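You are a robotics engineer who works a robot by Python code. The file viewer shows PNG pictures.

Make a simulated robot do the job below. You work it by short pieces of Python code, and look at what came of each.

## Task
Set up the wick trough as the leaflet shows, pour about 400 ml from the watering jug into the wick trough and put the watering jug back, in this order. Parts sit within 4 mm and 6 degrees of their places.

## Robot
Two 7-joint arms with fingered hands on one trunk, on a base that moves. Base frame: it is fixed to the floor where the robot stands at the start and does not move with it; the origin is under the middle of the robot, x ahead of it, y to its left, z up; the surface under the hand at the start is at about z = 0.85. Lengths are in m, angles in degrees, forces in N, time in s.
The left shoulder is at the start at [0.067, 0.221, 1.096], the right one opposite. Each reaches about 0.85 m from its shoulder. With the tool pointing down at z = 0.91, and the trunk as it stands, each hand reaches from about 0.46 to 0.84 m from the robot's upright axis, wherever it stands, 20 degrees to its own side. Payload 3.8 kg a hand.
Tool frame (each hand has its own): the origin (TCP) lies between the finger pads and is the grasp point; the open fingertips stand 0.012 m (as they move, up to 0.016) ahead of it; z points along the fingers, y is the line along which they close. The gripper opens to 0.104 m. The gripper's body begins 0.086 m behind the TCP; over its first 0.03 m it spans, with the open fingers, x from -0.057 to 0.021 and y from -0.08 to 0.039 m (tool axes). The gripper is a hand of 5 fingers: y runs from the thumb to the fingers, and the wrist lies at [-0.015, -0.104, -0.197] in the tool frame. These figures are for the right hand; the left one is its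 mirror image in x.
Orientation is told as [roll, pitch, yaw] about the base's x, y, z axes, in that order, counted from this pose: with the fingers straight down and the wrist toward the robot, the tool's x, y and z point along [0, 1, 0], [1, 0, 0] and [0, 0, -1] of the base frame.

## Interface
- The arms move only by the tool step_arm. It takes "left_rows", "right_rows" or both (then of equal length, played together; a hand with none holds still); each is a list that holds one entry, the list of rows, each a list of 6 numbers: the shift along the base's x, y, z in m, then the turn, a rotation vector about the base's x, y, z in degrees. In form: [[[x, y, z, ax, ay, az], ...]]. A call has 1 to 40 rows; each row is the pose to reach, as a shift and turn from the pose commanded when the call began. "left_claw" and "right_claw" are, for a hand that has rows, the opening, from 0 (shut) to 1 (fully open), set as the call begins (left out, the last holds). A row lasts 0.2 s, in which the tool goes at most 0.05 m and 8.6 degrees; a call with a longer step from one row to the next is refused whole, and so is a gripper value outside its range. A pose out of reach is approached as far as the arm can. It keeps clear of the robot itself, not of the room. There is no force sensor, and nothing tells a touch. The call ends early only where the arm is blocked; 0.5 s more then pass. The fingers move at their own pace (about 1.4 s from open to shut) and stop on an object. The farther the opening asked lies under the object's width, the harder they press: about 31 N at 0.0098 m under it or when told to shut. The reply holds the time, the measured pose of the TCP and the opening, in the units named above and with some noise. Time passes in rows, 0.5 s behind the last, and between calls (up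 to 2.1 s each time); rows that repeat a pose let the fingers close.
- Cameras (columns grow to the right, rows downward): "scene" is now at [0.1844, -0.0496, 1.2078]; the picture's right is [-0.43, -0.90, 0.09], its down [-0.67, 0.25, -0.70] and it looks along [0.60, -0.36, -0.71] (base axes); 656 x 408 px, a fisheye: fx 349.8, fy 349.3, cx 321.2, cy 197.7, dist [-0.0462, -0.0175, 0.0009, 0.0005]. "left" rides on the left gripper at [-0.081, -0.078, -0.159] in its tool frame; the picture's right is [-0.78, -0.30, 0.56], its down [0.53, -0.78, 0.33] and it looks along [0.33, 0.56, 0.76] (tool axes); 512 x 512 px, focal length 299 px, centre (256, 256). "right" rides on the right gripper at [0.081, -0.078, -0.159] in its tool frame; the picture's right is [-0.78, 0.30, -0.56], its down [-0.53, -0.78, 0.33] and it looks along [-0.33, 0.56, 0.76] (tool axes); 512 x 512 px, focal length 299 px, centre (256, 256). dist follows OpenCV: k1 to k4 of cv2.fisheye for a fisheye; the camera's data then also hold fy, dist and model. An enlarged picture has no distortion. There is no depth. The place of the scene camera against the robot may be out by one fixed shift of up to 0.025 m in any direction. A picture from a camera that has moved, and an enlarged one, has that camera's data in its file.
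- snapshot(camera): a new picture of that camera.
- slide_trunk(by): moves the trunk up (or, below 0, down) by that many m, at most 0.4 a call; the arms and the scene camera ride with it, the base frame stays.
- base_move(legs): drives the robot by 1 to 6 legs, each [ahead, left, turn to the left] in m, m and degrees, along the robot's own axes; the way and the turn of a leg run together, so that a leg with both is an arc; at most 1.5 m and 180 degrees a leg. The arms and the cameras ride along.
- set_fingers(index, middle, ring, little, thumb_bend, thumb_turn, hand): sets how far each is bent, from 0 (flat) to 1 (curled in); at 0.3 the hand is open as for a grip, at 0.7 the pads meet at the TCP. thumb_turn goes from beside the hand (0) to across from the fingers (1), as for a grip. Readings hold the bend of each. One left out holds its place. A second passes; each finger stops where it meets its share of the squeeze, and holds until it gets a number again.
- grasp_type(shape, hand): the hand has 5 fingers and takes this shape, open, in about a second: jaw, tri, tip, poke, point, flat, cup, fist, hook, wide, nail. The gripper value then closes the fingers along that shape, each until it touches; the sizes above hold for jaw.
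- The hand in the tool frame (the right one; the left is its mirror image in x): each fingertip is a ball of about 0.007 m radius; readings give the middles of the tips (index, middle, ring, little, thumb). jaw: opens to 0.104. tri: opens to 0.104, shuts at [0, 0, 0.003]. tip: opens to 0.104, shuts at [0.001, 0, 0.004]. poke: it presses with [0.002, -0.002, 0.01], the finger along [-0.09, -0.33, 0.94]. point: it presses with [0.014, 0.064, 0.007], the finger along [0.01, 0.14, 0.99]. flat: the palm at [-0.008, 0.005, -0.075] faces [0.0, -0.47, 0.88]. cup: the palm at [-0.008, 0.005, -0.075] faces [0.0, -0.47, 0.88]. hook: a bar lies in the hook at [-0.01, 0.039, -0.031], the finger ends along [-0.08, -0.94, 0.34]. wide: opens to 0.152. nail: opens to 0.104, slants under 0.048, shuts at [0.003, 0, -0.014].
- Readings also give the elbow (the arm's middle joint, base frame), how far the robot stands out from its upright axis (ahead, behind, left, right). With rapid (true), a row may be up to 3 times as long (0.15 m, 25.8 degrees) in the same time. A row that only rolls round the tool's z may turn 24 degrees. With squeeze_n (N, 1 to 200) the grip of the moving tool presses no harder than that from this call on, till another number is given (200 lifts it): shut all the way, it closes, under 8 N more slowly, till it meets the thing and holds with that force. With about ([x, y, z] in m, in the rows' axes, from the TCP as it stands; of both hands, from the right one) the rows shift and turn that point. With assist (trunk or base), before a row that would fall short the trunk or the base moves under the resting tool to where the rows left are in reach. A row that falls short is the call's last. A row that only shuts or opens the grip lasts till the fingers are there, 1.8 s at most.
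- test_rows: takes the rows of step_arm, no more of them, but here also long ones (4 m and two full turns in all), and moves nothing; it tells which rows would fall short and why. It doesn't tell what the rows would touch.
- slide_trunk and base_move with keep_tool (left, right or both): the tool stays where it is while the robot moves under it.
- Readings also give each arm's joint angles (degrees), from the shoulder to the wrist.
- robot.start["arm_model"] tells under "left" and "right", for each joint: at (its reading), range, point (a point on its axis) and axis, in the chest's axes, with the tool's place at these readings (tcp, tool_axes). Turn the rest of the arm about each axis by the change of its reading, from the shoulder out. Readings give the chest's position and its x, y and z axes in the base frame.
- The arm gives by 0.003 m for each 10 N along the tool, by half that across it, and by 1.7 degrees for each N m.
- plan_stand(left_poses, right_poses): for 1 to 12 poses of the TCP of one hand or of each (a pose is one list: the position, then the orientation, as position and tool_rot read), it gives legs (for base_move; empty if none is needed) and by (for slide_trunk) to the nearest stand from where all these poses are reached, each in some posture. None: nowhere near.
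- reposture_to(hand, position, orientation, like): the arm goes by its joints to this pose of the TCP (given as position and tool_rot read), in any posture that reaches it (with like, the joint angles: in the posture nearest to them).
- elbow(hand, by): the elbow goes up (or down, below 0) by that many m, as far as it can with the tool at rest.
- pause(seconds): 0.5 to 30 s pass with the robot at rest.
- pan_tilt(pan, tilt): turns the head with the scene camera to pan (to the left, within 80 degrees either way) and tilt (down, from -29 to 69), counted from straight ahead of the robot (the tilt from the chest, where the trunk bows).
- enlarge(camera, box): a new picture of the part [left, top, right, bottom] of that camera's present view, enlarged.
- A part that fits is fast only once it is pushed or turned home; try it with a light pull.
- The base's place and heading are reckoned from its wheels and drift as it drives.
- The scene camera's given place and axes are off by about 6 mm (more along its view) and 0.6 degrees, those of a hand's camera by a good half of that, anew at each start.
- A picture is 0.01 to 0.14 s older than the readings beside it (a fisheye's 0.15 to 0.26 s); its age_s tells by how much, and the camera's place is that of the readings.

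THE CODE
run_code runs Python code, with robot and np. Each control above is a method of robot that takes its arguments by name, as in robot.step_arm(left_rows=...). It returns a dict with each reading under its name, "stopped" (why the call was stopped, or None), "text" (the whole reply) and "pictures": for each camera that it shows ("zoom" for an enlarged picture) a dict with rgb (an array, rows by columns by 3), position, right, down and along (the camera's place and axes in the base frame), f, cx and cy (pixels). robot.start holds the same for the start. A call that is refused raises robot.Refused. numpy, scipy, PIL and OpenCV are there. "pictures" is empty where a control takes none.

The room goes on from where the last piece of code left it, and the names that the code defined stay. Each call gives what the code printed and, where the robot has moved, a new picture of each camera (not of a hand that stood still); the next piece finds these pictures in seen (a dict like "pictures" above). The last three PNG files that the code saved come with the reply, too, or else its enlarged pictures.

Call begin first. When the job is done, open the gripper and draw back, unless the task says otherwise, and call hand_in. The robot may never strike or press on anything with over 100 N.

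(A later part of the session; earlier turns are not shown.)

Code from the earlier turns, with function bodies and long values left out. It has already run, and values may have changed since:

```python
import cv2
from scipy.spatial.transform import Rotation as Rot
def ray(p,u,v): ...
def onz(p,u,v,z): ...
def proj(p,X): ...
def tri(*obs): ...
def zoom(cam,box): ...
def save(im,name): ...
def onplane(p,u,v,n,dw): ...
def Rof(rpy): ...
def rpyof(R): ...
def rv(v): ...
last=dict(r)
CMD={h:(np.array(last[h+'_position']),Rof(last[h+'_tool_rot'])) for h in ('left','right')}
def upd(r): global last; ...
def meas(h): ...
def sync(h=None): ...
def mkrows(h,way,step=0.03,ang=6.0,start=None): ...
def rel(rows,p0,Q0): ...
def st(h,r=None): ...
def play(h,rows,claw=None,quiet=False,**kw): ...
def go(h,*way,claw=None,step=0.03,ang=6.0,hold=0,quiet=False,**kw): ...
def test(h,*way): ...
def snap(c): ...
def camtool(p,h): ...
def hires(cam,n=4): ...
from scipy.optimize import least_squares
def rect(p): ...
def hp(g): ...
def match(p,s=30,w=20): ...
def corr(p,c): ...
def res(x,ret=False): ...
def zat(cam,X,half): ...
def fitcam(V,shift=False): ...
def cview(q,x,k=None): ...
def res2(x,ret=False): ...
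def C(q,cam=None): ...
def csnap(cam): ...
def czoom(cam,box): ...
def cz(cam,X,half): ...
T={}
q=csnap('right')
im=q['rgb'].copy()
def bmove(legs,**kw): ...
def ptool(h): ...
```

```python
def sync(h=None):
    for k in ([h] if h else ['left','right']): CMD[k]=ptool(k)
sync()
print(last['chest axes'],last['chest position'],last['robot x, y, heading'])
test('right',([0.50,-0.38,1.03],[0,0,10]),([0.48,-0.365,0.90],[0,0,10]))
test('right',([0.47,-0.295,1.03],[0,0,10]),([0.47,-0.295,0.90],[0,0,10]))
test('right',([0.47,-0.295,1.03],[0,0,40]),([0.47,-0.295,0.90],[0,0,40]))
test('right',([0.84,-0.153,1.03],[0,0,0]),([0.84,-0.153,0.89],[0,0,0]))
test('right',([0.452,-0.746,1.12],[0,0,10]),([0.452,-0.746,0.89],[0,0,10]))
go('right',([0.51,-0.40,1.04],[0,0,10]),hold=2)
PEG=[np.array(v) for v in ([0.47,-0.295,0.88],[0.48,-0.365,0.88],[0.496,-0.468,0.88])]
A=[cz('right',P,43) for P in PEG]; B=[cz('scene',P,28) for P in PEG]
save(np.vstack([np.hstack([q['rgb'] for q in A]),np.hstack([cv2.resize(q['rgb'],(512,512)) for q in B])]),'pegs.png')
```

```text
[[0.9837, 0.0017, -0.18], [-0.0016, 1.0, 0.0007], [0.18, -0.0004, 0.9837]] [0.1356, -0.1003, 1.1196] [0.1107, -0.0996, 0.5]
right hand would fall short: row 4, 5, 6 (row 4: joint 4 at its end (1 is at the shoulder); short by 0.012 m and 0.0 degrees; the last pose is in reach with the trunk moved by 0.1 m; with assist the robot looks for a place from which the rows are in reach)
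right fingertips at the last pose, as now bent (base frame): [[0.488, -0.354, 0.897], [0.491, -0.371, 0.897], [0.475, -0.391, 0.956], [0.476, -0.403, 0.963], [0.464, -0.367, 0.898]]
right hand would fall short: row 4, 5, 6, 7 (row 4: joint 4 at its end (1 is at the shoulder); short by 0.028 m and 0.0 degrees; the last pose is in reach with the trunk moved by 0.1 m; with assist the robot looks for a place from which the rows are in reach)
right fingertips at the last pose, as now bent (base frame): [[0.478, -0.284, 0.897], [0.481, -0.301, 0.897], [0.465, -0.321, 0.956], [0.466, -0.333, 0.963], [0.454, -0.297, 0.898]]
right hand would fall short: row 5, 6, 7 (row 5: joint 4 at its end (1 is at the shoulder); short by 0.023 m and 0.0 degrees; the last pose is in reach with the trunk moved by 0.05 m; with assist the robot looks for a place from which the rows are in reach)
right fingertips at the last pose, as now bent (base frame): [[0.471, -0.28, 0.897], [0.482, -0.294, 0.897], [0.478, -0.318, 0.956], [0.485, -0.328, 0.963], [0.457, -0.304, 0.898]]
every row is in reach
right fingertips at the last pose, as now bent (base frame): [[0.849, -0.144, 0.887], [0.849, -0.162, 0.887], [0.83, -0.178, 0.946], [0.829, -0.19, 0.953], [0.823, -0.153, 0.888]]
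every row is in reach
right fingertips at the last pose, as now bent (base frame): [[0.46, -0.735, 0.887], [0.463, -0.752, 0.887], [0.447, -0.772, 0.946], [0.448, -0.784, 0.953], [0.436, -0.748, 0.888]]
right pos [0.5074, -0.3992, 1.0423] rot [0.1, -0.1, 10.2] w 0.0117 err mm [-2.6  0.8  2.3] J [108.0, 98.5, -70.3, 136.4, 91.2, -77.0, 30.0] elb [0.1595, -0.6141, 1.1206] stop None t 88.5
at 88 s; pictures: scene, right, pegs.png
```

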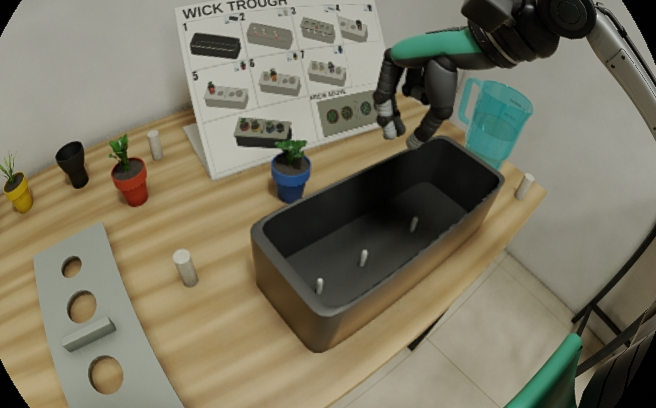

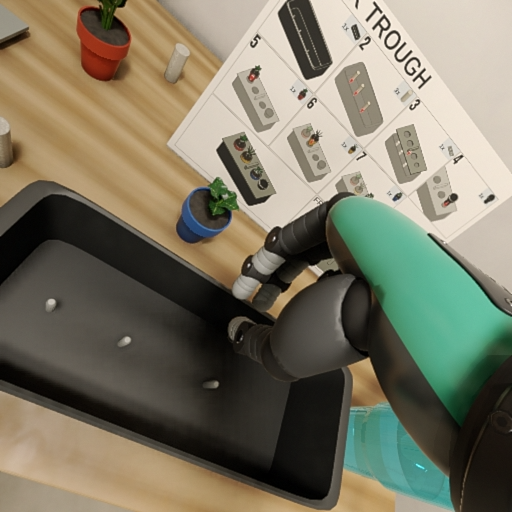

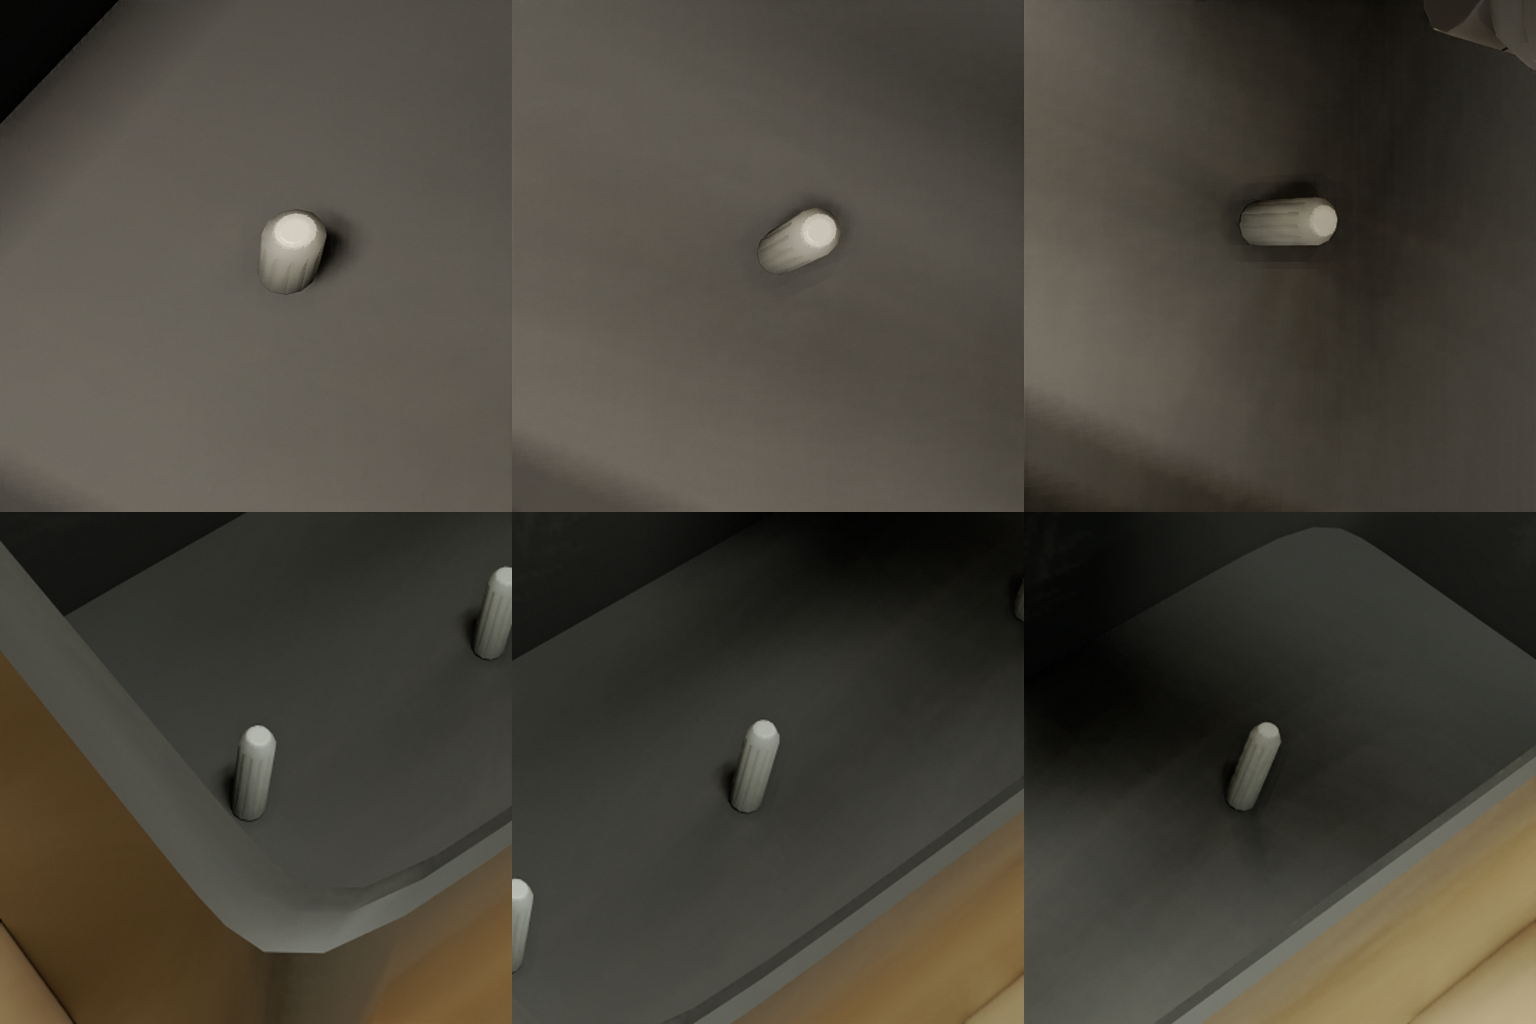

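```python
k=656/512
for i,(a,b) in enumerate([((295,230),(258,735-512)),((818-512,230),(764-512,729-512)),((1323-1024,220),(1267-1024,731-512))]):
    X,e=tri((A[i],*a),(B[i],b[0]*k,b[1]*k)); PEG[i]=X; print(X,e)
def rad(q,X,px): return px/q['f']*((X-q['position'])@q['along'])
print('peg dia',rad(A[2],PEG[2],48),'base',[tri((B[1],(747-512)*k,(798-512)*k),(A[1],778-512,252))])
TRR=C(hires('right',3)) if False else C(hires('right',4))
TRS=cz('scene',[0.49,-0.41,0.92],135)
save(cv2.resize(TRR['rgb'][600:2048,0:1500],None,fx=0.75,fy=0.75,interpolation=cv2.INTER_AREA),'a.png'); save(cv2.resize(TRS['rgb'],None,fx=1.5,fy=1.5),'b.png')
```

```text
[ 0.4746 -0.2959  0.8853] [0.0003, 0.0003]
[ 0.4866 -0.3674  0.885 ] [0.0003, 0.0003]
[ 0.5042 -0.4699  0.8838] [0.0003, 0.0003]
peg dia 0.008591462003804822 base [(array([ 0.4855, -0.3671,  0.8598]), [0.0004, 0.0004])]
at 88 s; pictures: a.png, b.png
```

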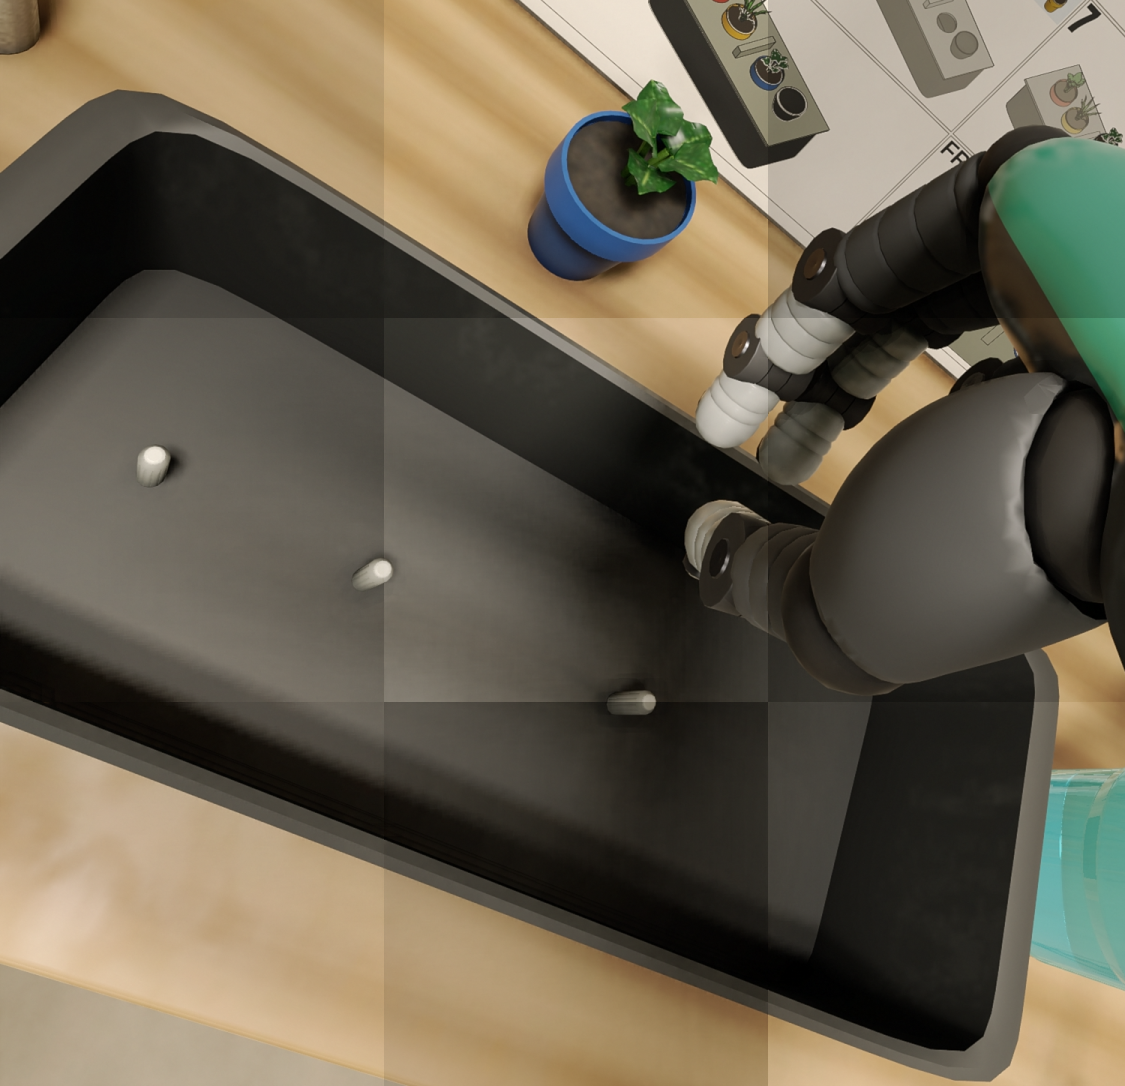

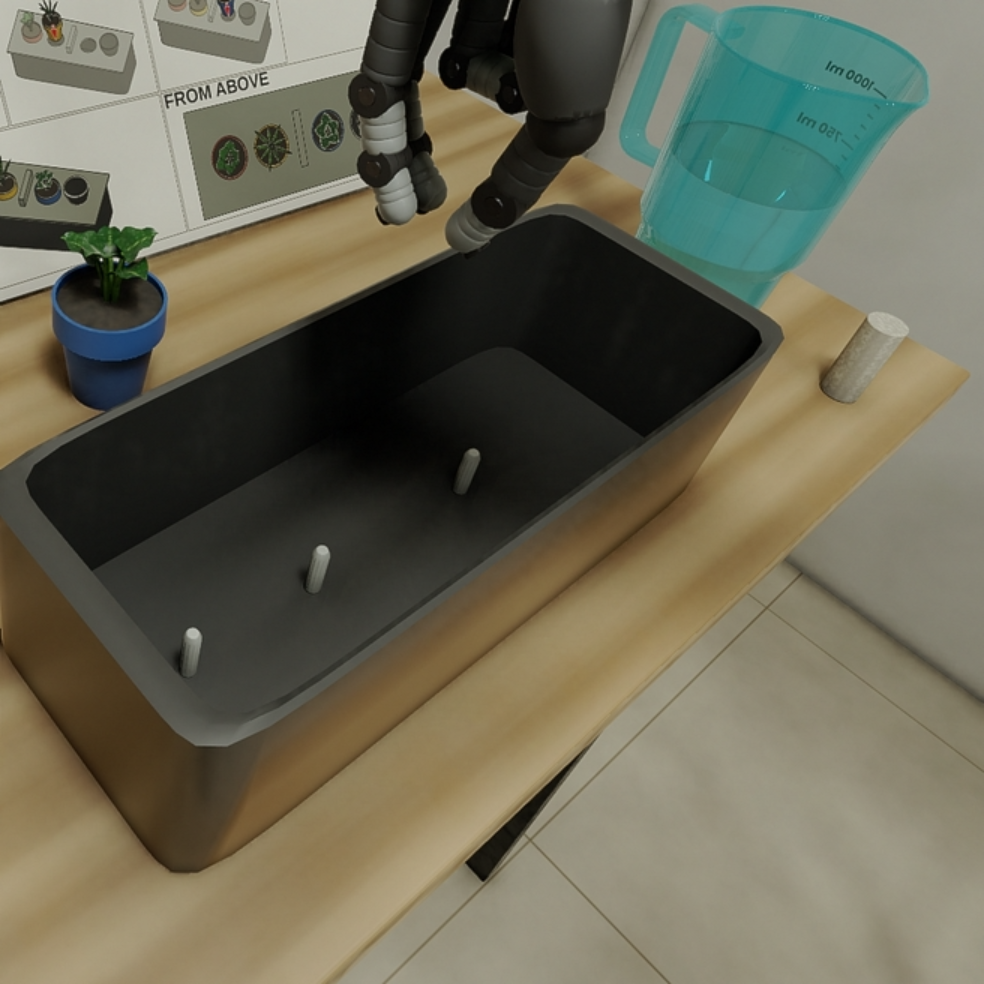

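```python
fa=lambda u,v:(TRR,u/0.75,v/0.75+600); fb=lambda u,v:(TRS,u/1.5,v/1.5)
print(tri(fa(965,1050),fb(762,340)),tri(fa(992,1081),fb(783,337)),tri(fa(156,132),fb(28,480)))
print('floor',tri(fa(150,270),fb(90,570)))
eL=PEG[0]-PEG[2]; eL[2]=0; eL/=np.linalg.norm(eL); eW=np.array([eL[1],-eL[0],0]); print('yaw',np.degrees(np.arctan2(eW[1],eW[0])))
def tf(X): d=X-PEG[0]; return np.array([d@eW,d@eL,X[2]])
for zz in (0.945,0.95,0.955):
  print(zz)
  for nm,o in dict(farin=[fa(300,190),fa(600,372),fb(200,375),fb(400,280)],farout=[fa(300,172),fa(600,359),fb(200,366)],nearin=[fa(100,728),fa(700,955),fb(400,630),fb(600,470)],nearout=[fa(100,762),fa(700,982)],leftin=[fa(50,212),fb(100,583)],leftout=[fa(50,143),fb(100,637)],rightin=[fa(1015,850),fb(670,275)],rightout=[fa(1039,850),fb(680,267)]).items():
    print('  ',nm,[np.round(tf(onz(*a,zz))[:2],4).tolist() for a in o])
AM=robot.start['arm_model']
def fk(h,J,chest=None):
    m=AM[h]; R=np.eye(3); t=np.zeros(3); pts=[]
    for a,p,j,j0 in zip(m['axis'],m['point'],J,m['at']):
        a=np.array(a)/np.linalg.norm(a); p=np.array(p); pts.append(R@p+t)
        Q=rv(a*(j-j0)); t=t+R@(p-Q@p); R=R@Q
    cp,ca=chest or (np.array(last['chest position']),np.array(last['chest axes'])); ca=np.array(ca).T
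    return cp+ca@(R@m['tcp']+t), ca@R@np.array(m['tool_axes']).T, [cp+ca@p for p in pts]
P,R,pts=fk('right',last['right_joint angles']); print(P,rpyof(R),pts[3],last['right_elbow'])
def ik(h,P,R,J0=None,chest=None,w=0.02):
    if np.shape(R)==(3,): R=Rof(R)
    rg=np.array(AM[h]['range']); J0=np.array(J0 if J0 is not None else last[h+'_joint angles'],float); J0=np.clip(J0,rg[:,0]+.01,rg[:,1]-.01)
    def f(J):
        p,Q,_=fk(h,J,chest); mg=np.minimum(J-rg[:,0],rg[:,1]-J)
        return np.r_[(p-P)*1000,Rot.from_matrix(Q@R.T).as_rotvec(degrees=True)*3,w*(J-J0)*0.3,0.03*np.maximum(0,20-mg)]
    s=least_squares(f,J0,bounds=(rg[:,0],rg[:,1]),max_nfev=60)
    return s.x,round(float(np.linalg.norm(s.fun[:6])),1),round(float(np.minimum(s.x-rg[:,0],rg[:,1]-s.x).min()),1)
```

```text
(array([ 0.4617, -0.5846,  0.9519]), [0.0003, 0.0003]) (array([ 0.4597, -0.5991,  0.9504]), [0.0, 0.0]) (array([ 0.522 , -0.247 ,  0.9523]), [0.0004, 0.0004])
floor (array([ 0.505 , -0.2628,  0.9114]), [0.0024, 0.0024])
yaw 9.658877931864916
0.945
   farin [[0.0668, 0.0078], [0.0687, -0.0916], [0.0694, -0.053], [0.0686, -0.1771]]
   farout [[0.0716, 0.0108], [0.0726, -0.0897], [0.0738, -0.0565]]
   nearin [[-0.0645, -0.0309], [-0.063, -0.1884], [-0.0671, -0.0305], [-0.0634, -0.1537]]
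   nearout [[-0.0699, -0.0348], [-0.0685, -0.1908]]
   leftin [[0.0265, 0.0458], [0.0068, 0.0415]]
   leftout [[0.0415, 0.0568], [-0.0107, 0.0536]]
   rightin [[-0.0022, -0.2988], [-0.0042, -0.3013]]
   rightout [[0.0015, -0.3104], [-0.0032, -0.3124]]
0.95
   farin [[0.0643, 0.007], [0.0661, -0.0904], [0.0654, -0.0492], [0.0647, -0.1711]]
   farout [[0.0689, 0.01], [0.0699, -0.0885], [0.0698, -0.0527]]
   nearin [[-0.0645, -0.0309], [-0.063, -0.1853], [-0.0686, -0.0272], [-0.065, -0.1482]]
   nearout [[-0.0698, -0.0347], [-0.0684, -0.1876]]
   leftin [[0.0247, 0.0442], [0.0039, 0.0436]]
   leftout [[0.0394, 0.055], [-0.0132, 0.0554]]
   rightin [[-0.0034, -0.2934], [-0.0069, -0.2931]]
   rightout [[0.0003, -0.3048], [-0.0059, -0.3041]]
0.955
   farin [[0.0617, 0.0062], [0.0634, -0.0892], [0.0615, -0.0454], [0.0608, -0.1652]]
   farout [[0.0663, 0.0091], [0.0672, -0.0874], [0.0657, -0.0489]]
   nearin [[-0.0644, -0.0309], [-0.063, -0.1821], [-0.0702, -0.0238], [-0.0666, -0.1426]]
   nearout [[-0.0696, -0.0346], [-0.0682, -0.1844]]
   leftin [[0.023, 0.0427], [0.0011, 0.0457]]
   leftout [[0.0374, 0.0532], [-0.0157, 0.0573]]
   rightin [[-0.0046, -0.2881], [-0.0095, -0.285]]
   rightout [[-0.001, -0.2992], [-0.0085, -0.2957]]
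[ 0.5066 -0.3989  1.0426] [ 0.1202 -0.0895 10.1583] [ 0.1573 -0.6133  1.1218] [0.1595, -0.6141, 1.1206]
at 88 s; pictures: none, as the robot has not moved
```

```python
TYAW=9.66
go('left',([0.60,0.30,1.06],[0,0,0]))
r=upd(robot.slide_trunk(by=0.1)); print(r['stopped'],r['chest position'],r['chest axes'],r['trunk travel left (down, up)']); sync(); st('right')
for P in PEG: print(ik('right',np.r_[P[:2],0.895],[0,0,10]),ik('right',np.r_[P[:2],1.02],[0,0,10]))
print(ik('right',[0.84,-0.153,0.89],[0,0,0]),ik('right',[0.452,-0.746,0.89],[0,0,10]))
go('right',([0.554,-0.149,1.06],[0,0,10]),([0.554,-0.149,0.96],None),claw=0.42,hold=2)
upd(robot.pan_tilt(pan=-20,tilt=45))
WK=np.array([0.554,-0.149,0.88])
a=cz('right',WK,64); b=cz('scene',WK,40)
save(np.hstack([a['rgb'],cv2.resize(b['rgb'],(512,512))]),'a.png')
```

```text
left pos [0.5971, 0.3008, 1.0604] rot [0.0, -0.2, -0.1] w 0.0117 err mm [-2.9  0.8  0.4] J [94.3, 88.4, -59.3, 111.0, -95.5, 78.8, -157.4] elb [0.2078, 0.4122, 1.1238] stop None t 90.2
None [0.1022, -0.1, 1.2237] [[0.9976, 0.0018, -0.0698], [-0.0018, 1.0, 0.0], [0.0698, 0.0002, 0.9976]] [-0.295, 0.162]
right pos [0.5081, -0.3993, 1.1406] rot [0.0, 0.1, 10.1] w 0.0117 err mm [-1.2  0.3  0.9] J [68.1, 95.0, -41.8, 131.6, 88.8, -72.7, 30.2] elb [0.1466, -0.6135, 1.2474] stop None t 92.1
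(array([ 39.261 ,  78.4028, -63.7066, 140.8821,  28.8762, -60.4848,  63.9722]), 0.0, 3.1) (array([ 131.2957,   80.0993, -127.757 ,  144.    ,   64.1609,  -64.3066,   59.4376]), 11.6, 0.0)
(array([ 43.6091,  91.0973, -67.5973, 136.3952,  37.0691, -45.027 ,  57.2434]), 0.0, 7.6) (array([ 57.808 ,  98.6197, -56.0147, 142.6849,  66.5608, -56.0109,  44.4394]), 0.0, 1.3)
(array([ 48.5654,  99.9683, -72.4593, 124.239 ,  57.9622, -29.6134,  33.8842]), 0.0, 19.8) (array([ 60.6543, 108.0168, -62.1915, 129.7071,  83.1652, -44.9615,  19.5024]), 0.0, 14.3)
(array([ 78.609 ,  -8.6363, -65.6626,  11.1384,  44.8788, -44.9937,  27.057 ]), 3.1, 9.1) (array([  75.9783,  103.1014, -100.5499,   77.4547,  137.4516,  -39.0765,  -62.2917]), 0.0, 26.5)
right pos [0.5521, -0.1498, 0.9611] rot [0.0, 0.1, 9.7] w 0.0436 err mm [-1.9 -0.8  1.1] J [60.6, 40.5, -68.1, 124.0, 35.0, -86.7, 63.9] elb [0.3489, -0.4867, 1.0969] stop None t 95.2
at 96 s; pictures: scene, right, left, a.png
```

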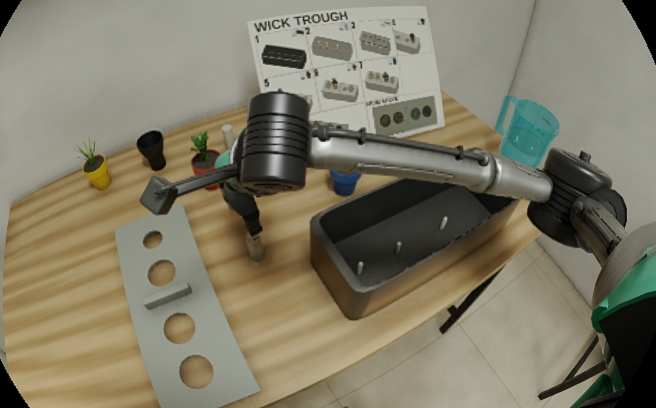

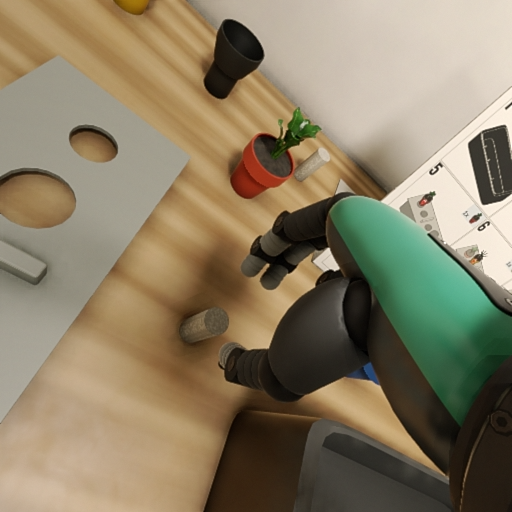

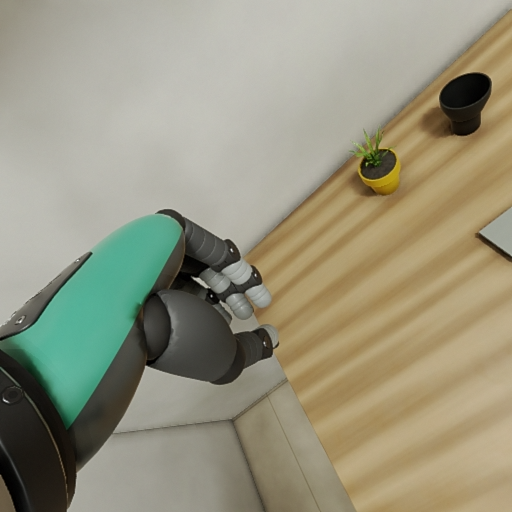

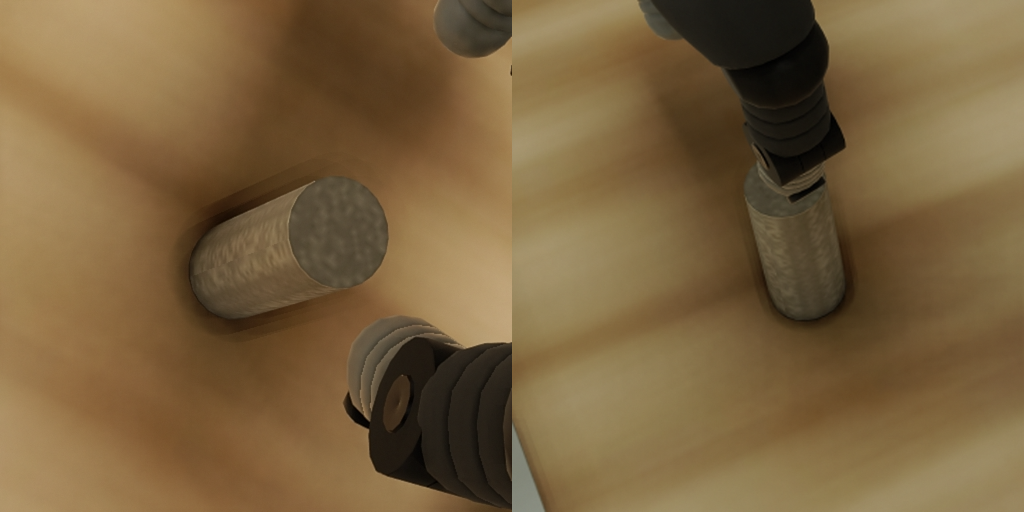

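```python
def basis(ax):
    ax=np.array(ax,float); ax/=np.linalg.norm(ax); u=np.cross(ax,[0,1,0.] if abs(ax[1])<.9 else [1,0,0.]); u/=np.linalg.norm(u); return ax,u,np.cross(ax,u)
TH_=np.linspace(0,2*np.pi,181)
def circ(c,r,ax=(0,0,1)):
    ax,u,v=basis(ax); return np.array(c)+r*(np.cos(TH_)[:,None]*u+np.sin(TH_)[:,None]*v)
def circ_res(q,uv,c,r,ax=(0,0,1)):
    o,d=ray(q,*uv); ax=np.array(ax,float); X=o+d*((c-o)@ax)/(d@ax); e=X-c; n=np.linalg.norm(e); X2=c+e/n*r
    t=np.cross(ax,e/n); nn=np.cross(t,d); nn/=np.linalg.norm(nn); return ((X-X2)@nn)*np.sign(nn@e)
def side_res(q,uv,c,r,ax):
    o,d=ray(q,*uv); n=np.cross(d,ax); n/=np.linalg.norm(n); return abs((o-c)@n)-r
def fitcyl(obs,c0,r=None,h=None,ax=None,r0=0.01,h0=0.05,z=None):
    def un(x):
        a=np.array([x[3],x[4],1.]) if ax is None else np.array(ax,float); a/=np.linalg.norm(a)
        c=x[:3].copy()
        if z is not None: c[2]=z
        return c,a,(r or x[5]),(h or x[6])
    x0=np.r_[c0,0,0,r0,h0]
    def f(x):
        c,a,R,Hh=un(x); o=[]
        for q,kind,pts in obs:
            for uv in pts:
                o.append(side_res(q,uv,c,R,a) if kind=='side' else circ_res(q,uv,c+a*(Hh if kind=='top' else 0),R,a))
        return np.r_[np.array(o)*1000,(x-x0)*[1,1,1,.3,.3,1,1]]
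    s=least_squares(f,x0); c,a,R,Hh=un(s.x)
    print('bottom',c,'top',c+a*Hh,'tilt deg',np.degrees(a[:2]),'r',round(R,5),'h',round(Hh,4),'rms mm',np.round(np.sqrt(np.mean(s.fun[:-7]**2)),2))
    return c,a,R,Hh
def draw(q,curves,im=None,col=(255,0,0),size=None):
    im=(q['rgb'].copy() if im is None else im); sc=im.shape[0]/q['rgb'].shape[0]
    for cu in curves:
        uv=proj(q,cu)*sc-0.5
        if len(uv)==1: cv2.circle(im,tuple((uv[0]*16).astype(int)),32,col,-1,cv2.LINE_AA,4)
        else: cv2.polylines(im,[(uv*16).astype(np.int32)],False,col,1,cv2.LINE_AA,4)
    return im
def cylc(q,c,a,R,Hh):
    n=np.cross(a,c-q['position']); n/=np.linalg.norm(n)
    return [circ(c,R,a),circ(c+a*Hh,R,a)]+[np.array([c+s*n*R,c+s*n*R+a*Hh]) for s in(-1,1)]
def S(pts,x0=512,y0=0,k=656/512): return [((u-x0)*k,(v-y0)*k) for u,v in pts]
w=fitcyl([(a,'top',[(289,230),(388,232),(338,177),(338,289),(303,193),(375,270)]),(a,'bot',[(190,275),(200,305),(230,320)]),(a,'side',[(250,208),(280,305)]),
 (b,'top',S([(744,190),(780,217),(800,212)])),(b,'side',S([(757,255),(840,255)])),(b,'bot',S([(805,320),(780,312),(835,310)]))],[0.554,-0.149,0.85],ax=(0,0,1))
save(np.hstack([draw(a,cylc(a,*w)),draw(b,cylc(b,*w),cv2.resize(b['rgb'],(512,512)))]),'a.png')
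print(ptool('right')[0])
```

```text
bottom [ 0.5601 -0.1539  0.848 ] top [ 0.5601 -0.1539  0.9015] tilt deg [0. 0.] r 0.011 h 0.0534 rms mm 0.37
[ 0.5538 -0.1499  0.962 ]
at 96 s; pictures: a.png
```

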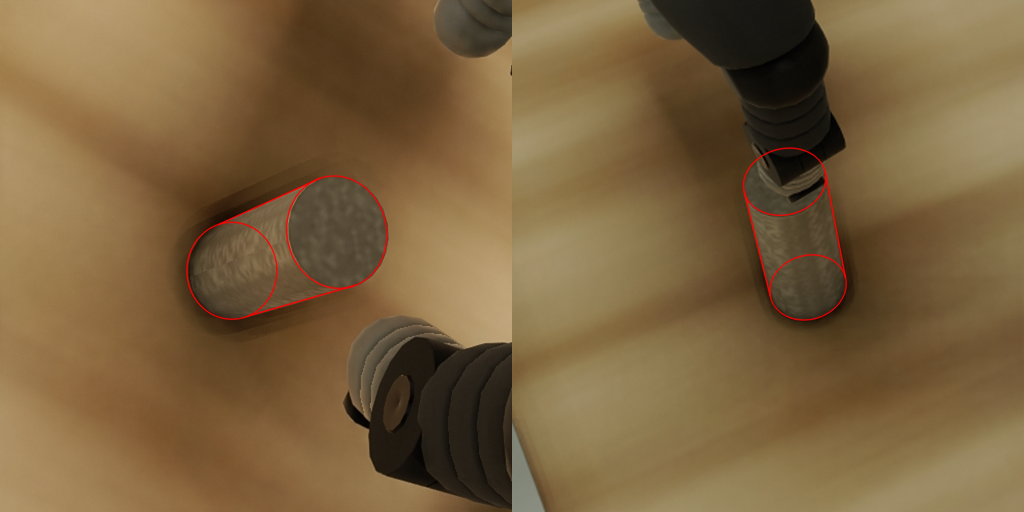

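```python
def servo(h,P,R=None,n=2,tol=0.0005):
    for i in range(n):
        p,Q=ptool(h); e=np.array(P)-p
        Rt=None if R is None else (Rof(R) if np.shape(R)==(3,) else R)
        er=np.zeros(3) if R is None else Rot.from_matrix(Rt@Q.T).as_rotvec(degrees=True)
        if np.linalg.norm(e)<tol and np.linalg.norm(er)<0.3: break
        go(h,(CMD[h][0]+e,rv(er)@CMD[h][1]),hold=1,quiet=True)
    p,Q=ptool(h); print(h,'ptool',p,rpyof(Q),'cmd',CMD[h][0]); return p,Q
Rg=Rof([0,0,10]); G=np.array([0.5598,-0.1537,0.892])+Rg@[0.001,-0.001,0]
go('right',(G+[0,0,0.04],Rg),(G,Rg,0.01),hold=2)
servo('right',G,Rg)
a=cz('right',w[0]+[0,0,0.03],64); b=cz('scene',w[0]+[0,0,0.03],40)
save(np.hstack([draw(a,cylc(a,*w)),draw(b,cylc(b,*w),cv2.resize(b['rgb'],(512,512)))]),'a.png')
```

```text
right pos [0.5561, -0.1473, 0.9069] rot [-0.1, -1.8, 10.1] w 0.0426 err mm [-2.5  5.6 14.9] J [56.2, 41.0, -72.9, 120.6, 26.6, -78.9, 65.5] elb [0.3382, -0.4916, 1.0804] stop None t 98.2
!! stopped in row 2 (right hand): the arm was blocked; the commanded pose is now the measured one []
right pos [0.5701, -0.1517, 0.9094] rot [-0.3, -3.2, 10.4] w 0.0593 err mm [ 1.6 -0.2 -0.8] J [55.9, 41.3, -72.1, 120.1, 25.3, -77.7, 64.3] elb [0.3345, -0.489, 1.0822] stop stopped in row 2 (right hand): the arm was blocked; the commanded pose is now the measured one t 99.9
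Traceback (most recent call last):
  File "code25", line 12, in <module>
    servo('right',G,Rg)
    ~~~~~^^^^^^^^^^^^^^
  File "code25", line 8, in servo
    go(h,(CMD[h][0]+e,rv(er)@CMD[h][1]),hold=1,quiet=True)
    ~~^^^^^^^^^^^^^^^^^^^^^^^^^^^^^^^^^^^^^^^^^^^^^^^^^^^^
  File "code7", line 60, in go
    return play(h,rows,claw,quiet,**kw)
  File "code7", line 54, in play
    print('!!',r['stopped'],[l for l in r['text'].split('\n') if 'short' in l]); sync(h); st(h); raise RuntimeError('stopped')
                                                                                                 ^^^^^^^^^^^^^^^^^^^^^^^^^^^^^
RuntimeError: stopped
at 100 s; pictures: scene, right
```

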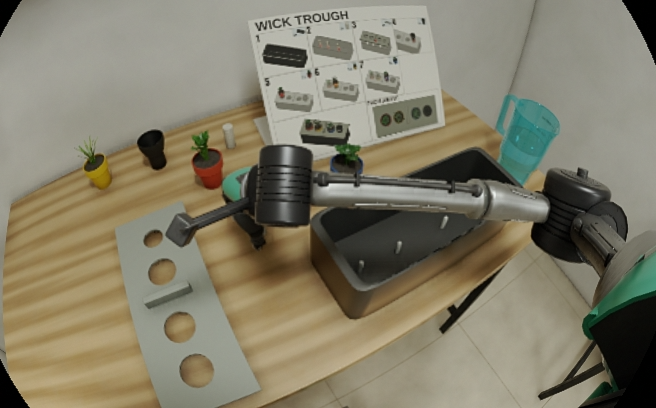

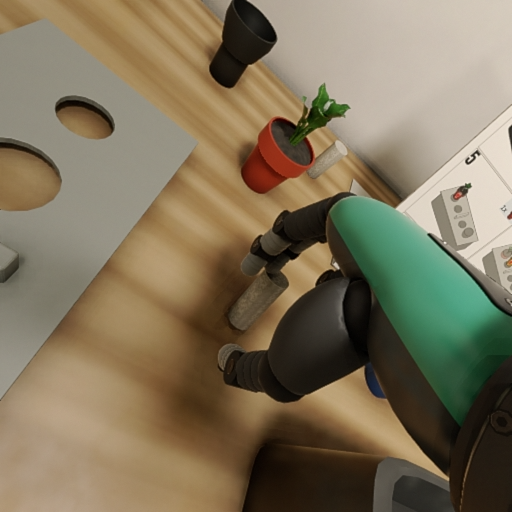

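```python
print(last['text'])
a=cz('right',w[0]+[0,0,0.05],75); b=cz('scene',w[0]+[0,0,0.05],50)
save(np.hstack([draw(a,cylc(a,*w),cv2.resize(a['rgb'],(768,768))),draw(b,cylc(b,*w),cv2.resize(b['rgb'],(768,768)))]),'a.png')
```

```text
clock: 99.9
left_position: [0.5991, 0.3008, 1.1593]
left_tool_rot: [0.0, 0.0, -0.1]
left_width: 0.0117
left_shape: jaw
left_bend: [0.66, 0.66, 0.66, 0.66, 0.66, 1.0]
left_fingertips: [[-0.0058, 0.0132, 0.0028], [0.0109, 0.0116, 0.0042], [0.0273, 0.0134, 0.0001], [0.0432, 0.0145, -0.0124], [0.0002, -0.0138, 0.0031]]
left_joint angles: [66.2, 80.0, -36.1, 105.3, -101.6, 82.2, -158.9]
left_elbow: [0.2127, 0.4067, 1.2096]
right_position: [0.5701, -0.1517, 0.9094]
right_tool_rot: [-0.3, -3.2, 10.4]
right_width: 0.0593
right_shape: tri
right_bend: [0.53, 0.36, 0.95, 0.96, 0.52, 1.0]
right_fingertips: [[0.0091, 0.0294, 0.0031], [-0.0076, 0.0512, 0.0057], [-0.0247, -0.0068, -0.055], [-0.0374, -0.0079, -0.0616], [0.0, -0.0297, 0.0031]]
right_joint angles: [55.9, 41.3, -72.1, 120.1, 25.3, -77.7, 64.3]
right_elbow: [0.3345, -0.489, 1.0822]
right joints allow a turn about the tool's z of: [110.0, -220.0]
trunk travel left (down, up): [-0.294, 0.162]
robot x, y, heading: [0.1106, -0.0995, 0.5]
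stands out: [0.539, 0.387, 0.573, 0.458]
chest position: [0.1035, -0.099, 1.2229]
chest axes: [[0.9974, 0.0016, -0.0719], [-0.0016, 1.0, -0.0002], [0.0719, 0.0003, 0.9974]]
head pan, tilt: [-20.1, 44.9]
stopped in row 2 (right hand): the arm was blocked; the commanded pose is now the measured one
at 101 s; pictures: a.png
```

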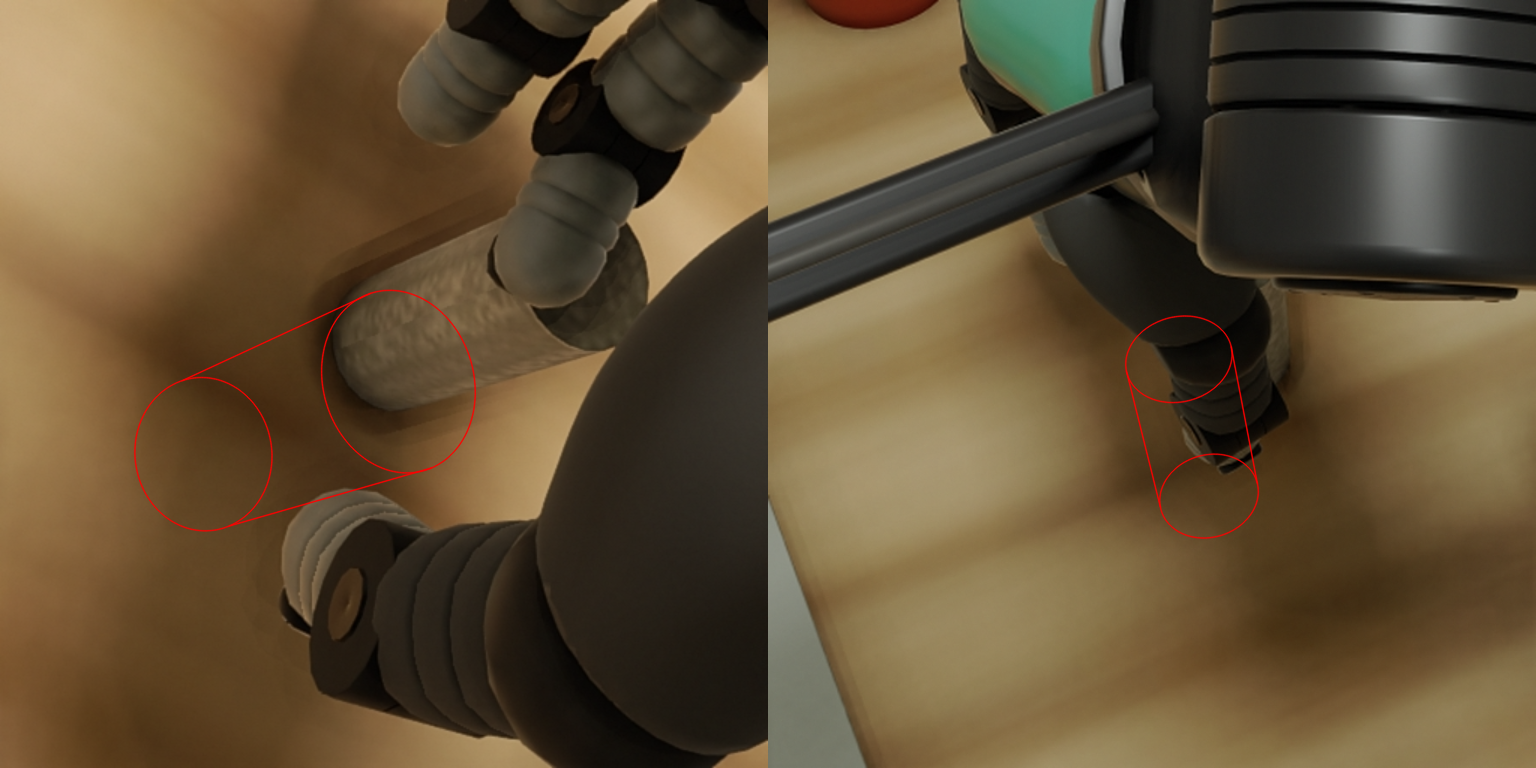

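```python
print(onz(a,400/1.5,345/1.5,0.849), onz(a,585/1.5,285/1.5,0.9015), onz(b,(1255-768)*656/768,360*656/768,0.849))
print(a['position'],a['along'],a['age_s'],a['f'],a['cx'],a['cy'])
r=upd(robot.pause(seconds=0.5)); st('right'); print(r['right_bend'],r['right_fingertips'])
q=csnap('right'); print(q['position'],q['along'],ptool('right')[0])
a=cz('right',w[0]+[0.02,0,0.05],75); s_=csnap('scene')
save(np.hstack([draw(q,cylc(q,*w),cv2.resize(q['rgb'],(768,768))),draw(a,cylc(a,*w),cv2.resize(a['rgb'],(768,768)))]),'a.png')
save(draw(s_,cylc(s_,*w)+[P[None] for P in PEG],cv2.resize(s_['rgb'],None,fx=2,fy=2)),'b.png')
```

```text
[ 0.5945 -0.1719  0.849 ] [ 0.5894 -0.1708  0.9015] [ 0.5924 -0.1721  0.849 ]
[ 0.4718 -0.0912  1.0579] [ 0.6398 -0.2256 -0.7347] 0.127 1021.6 317.4 27.3
right pos [0.5657, -0.1532, 0.9099] rot [-0.4, -2.5, 10.1] w 0.0425 err mm [-2.8 -1.7 -0.3] J [56.0, 41.1, -71.9, 119.9, 26.3, -78.4, 64.2] elb [0.3365, -0.4916, 1.0783] stop None t 101.4
[0.53, 0.63, 0.95, 0.96, 0.54, 1.0] [[0.0091, 0.0294, 0.0031], [-0.0087, 0.0186, 0.0002], [-0.0247, -0.0068, -0.055], [-0.0374, -0.0079, -0.0616], [0.0007, -0.0308, 0.0032]]
[ 0.4688 -0.0895  1.0614] [ 0.6438 -0.2255 -0.7312] [ 0.5662 -0.1532  0.9035]
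at 103 s; pictures: scene, right, a.png, b.png
```

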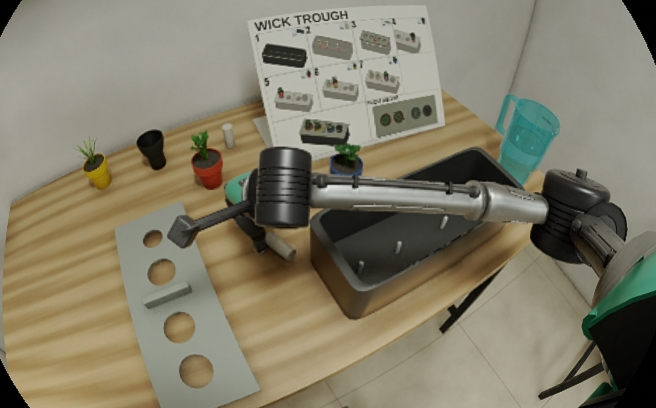

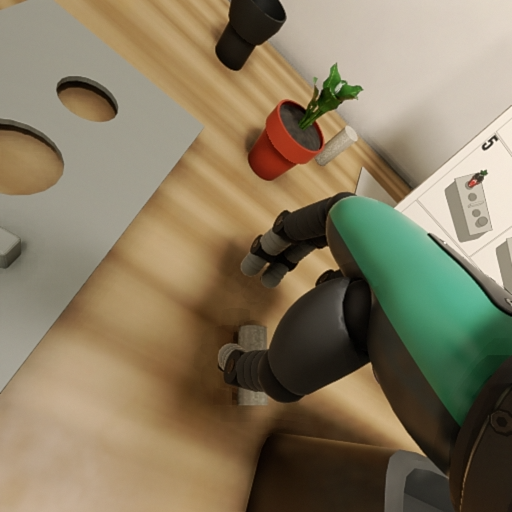

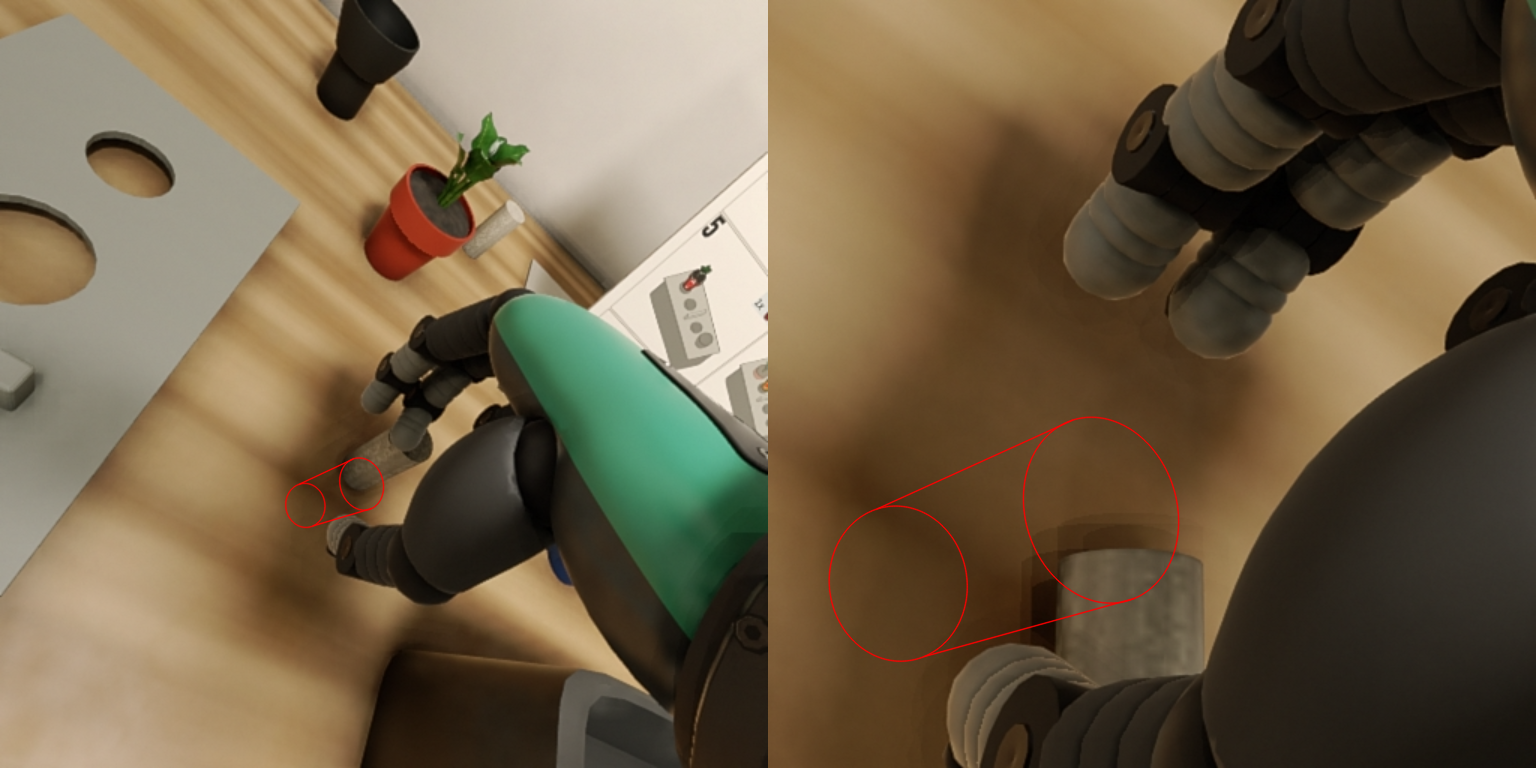

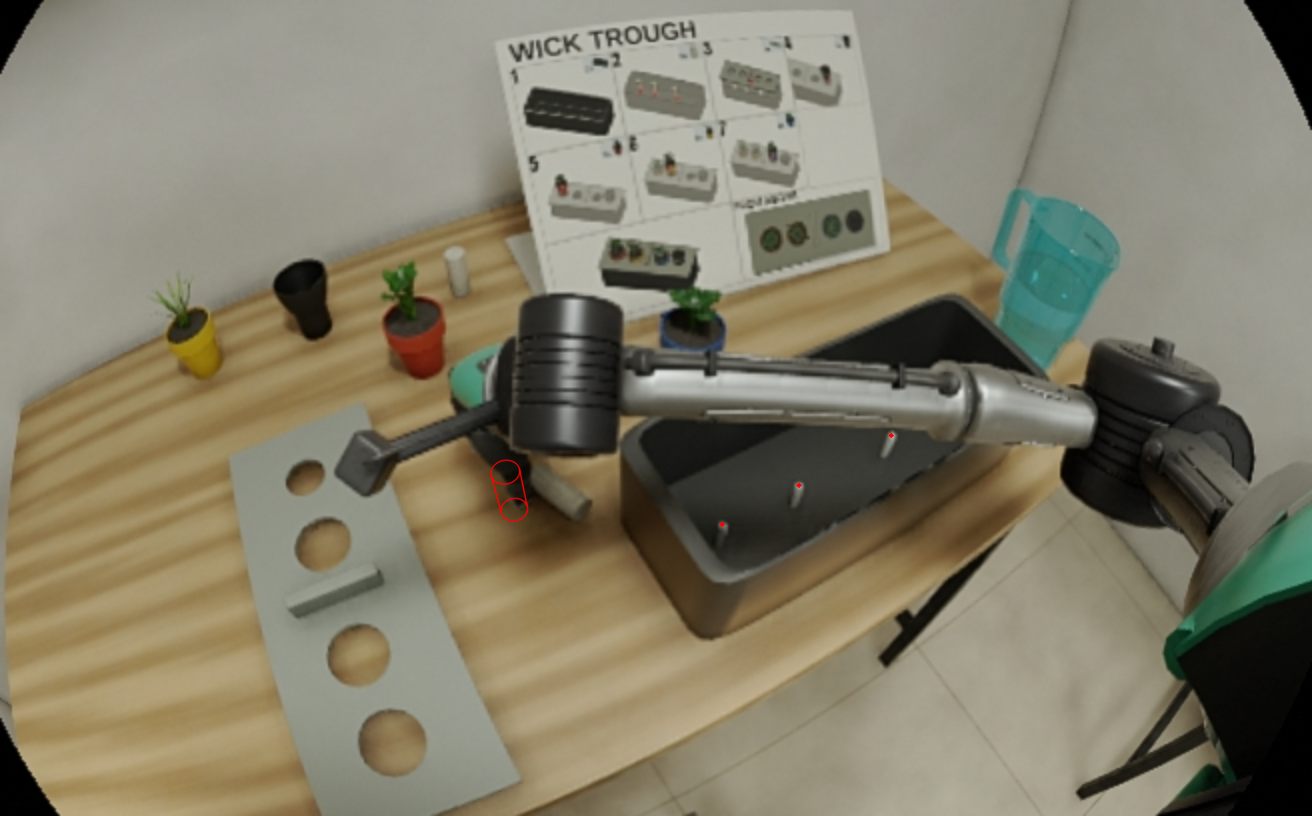

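```python
import glob,os
sync('right')
go('right',(CMD['right'][0]+[0,0,0.08],[0,0,10]),step=0.02,hold=2)
fs=sorted(glob.glob('*.png'),key=os.path.getmtime); print(fs[-45:])
```

```text
right pos [0.5662, -0.1525, 0.9822] rot [0.1, -0.1, 10.1] w 0.0469 err mm [-1.1  1.5  0.9] J [63.1, 40.3, -66.0, 122.7, 38.3, -87.3, 61.7] elb [0.3549, -0.4869, 1.1065] stop None t 104.5
['leaf.png', 'tr.png', 'lid.png', 'pots.png', 'r1.png', 'r2.png', 'l1.png', 'around.png', 'shapes.png', 'cal.png', 'jug0.png', 'tor.png', 'pegs.png', 'a.png', 'b.png']
at 104 s; pictures: scene, right
```

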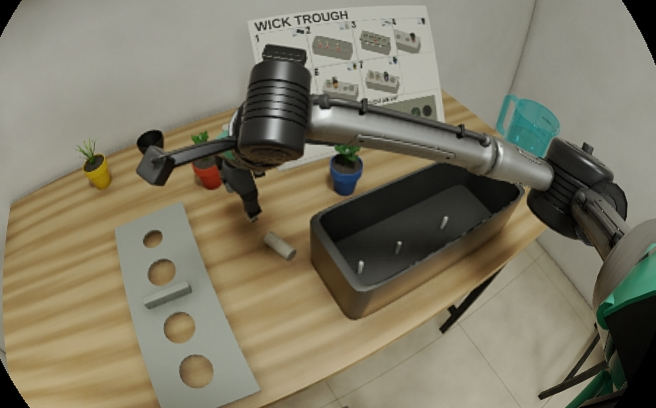

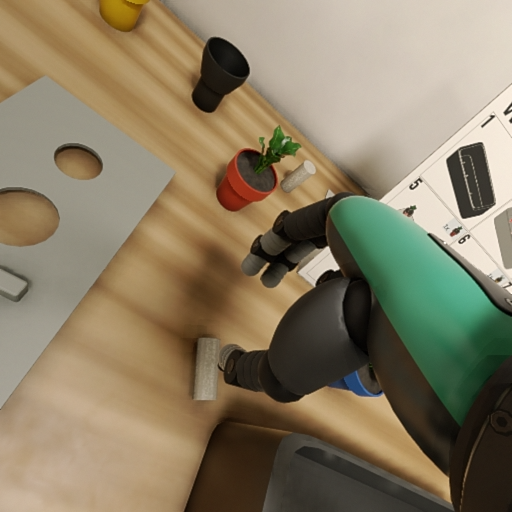

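```python
print(last['right_fingertips'],last['right_bend'])
X=onz(csnap('right'),206,369,0.86); print(X)
a=cz('right',X,50); b=cz('scene',X,28)
save(np.hstack([a['rgb'],cv2.resize(b['rgb'],(512,512))]),'a.png')
```

```text
[[0.0091, 0.0294, 0.0031], [-0.0083, 0.0306, 0.0037], [-0.0247, -0.0068, -0.055], [-0.0374, -0.0079, -0.0616], [0.0007, -0.0308, 0.0032]] [0.53, 0.52, 0.95, 0.96, 0.52, 1.0]
[ 0.5569 -0.193   0.86  ]
at 104 s; pictures: a.png
```

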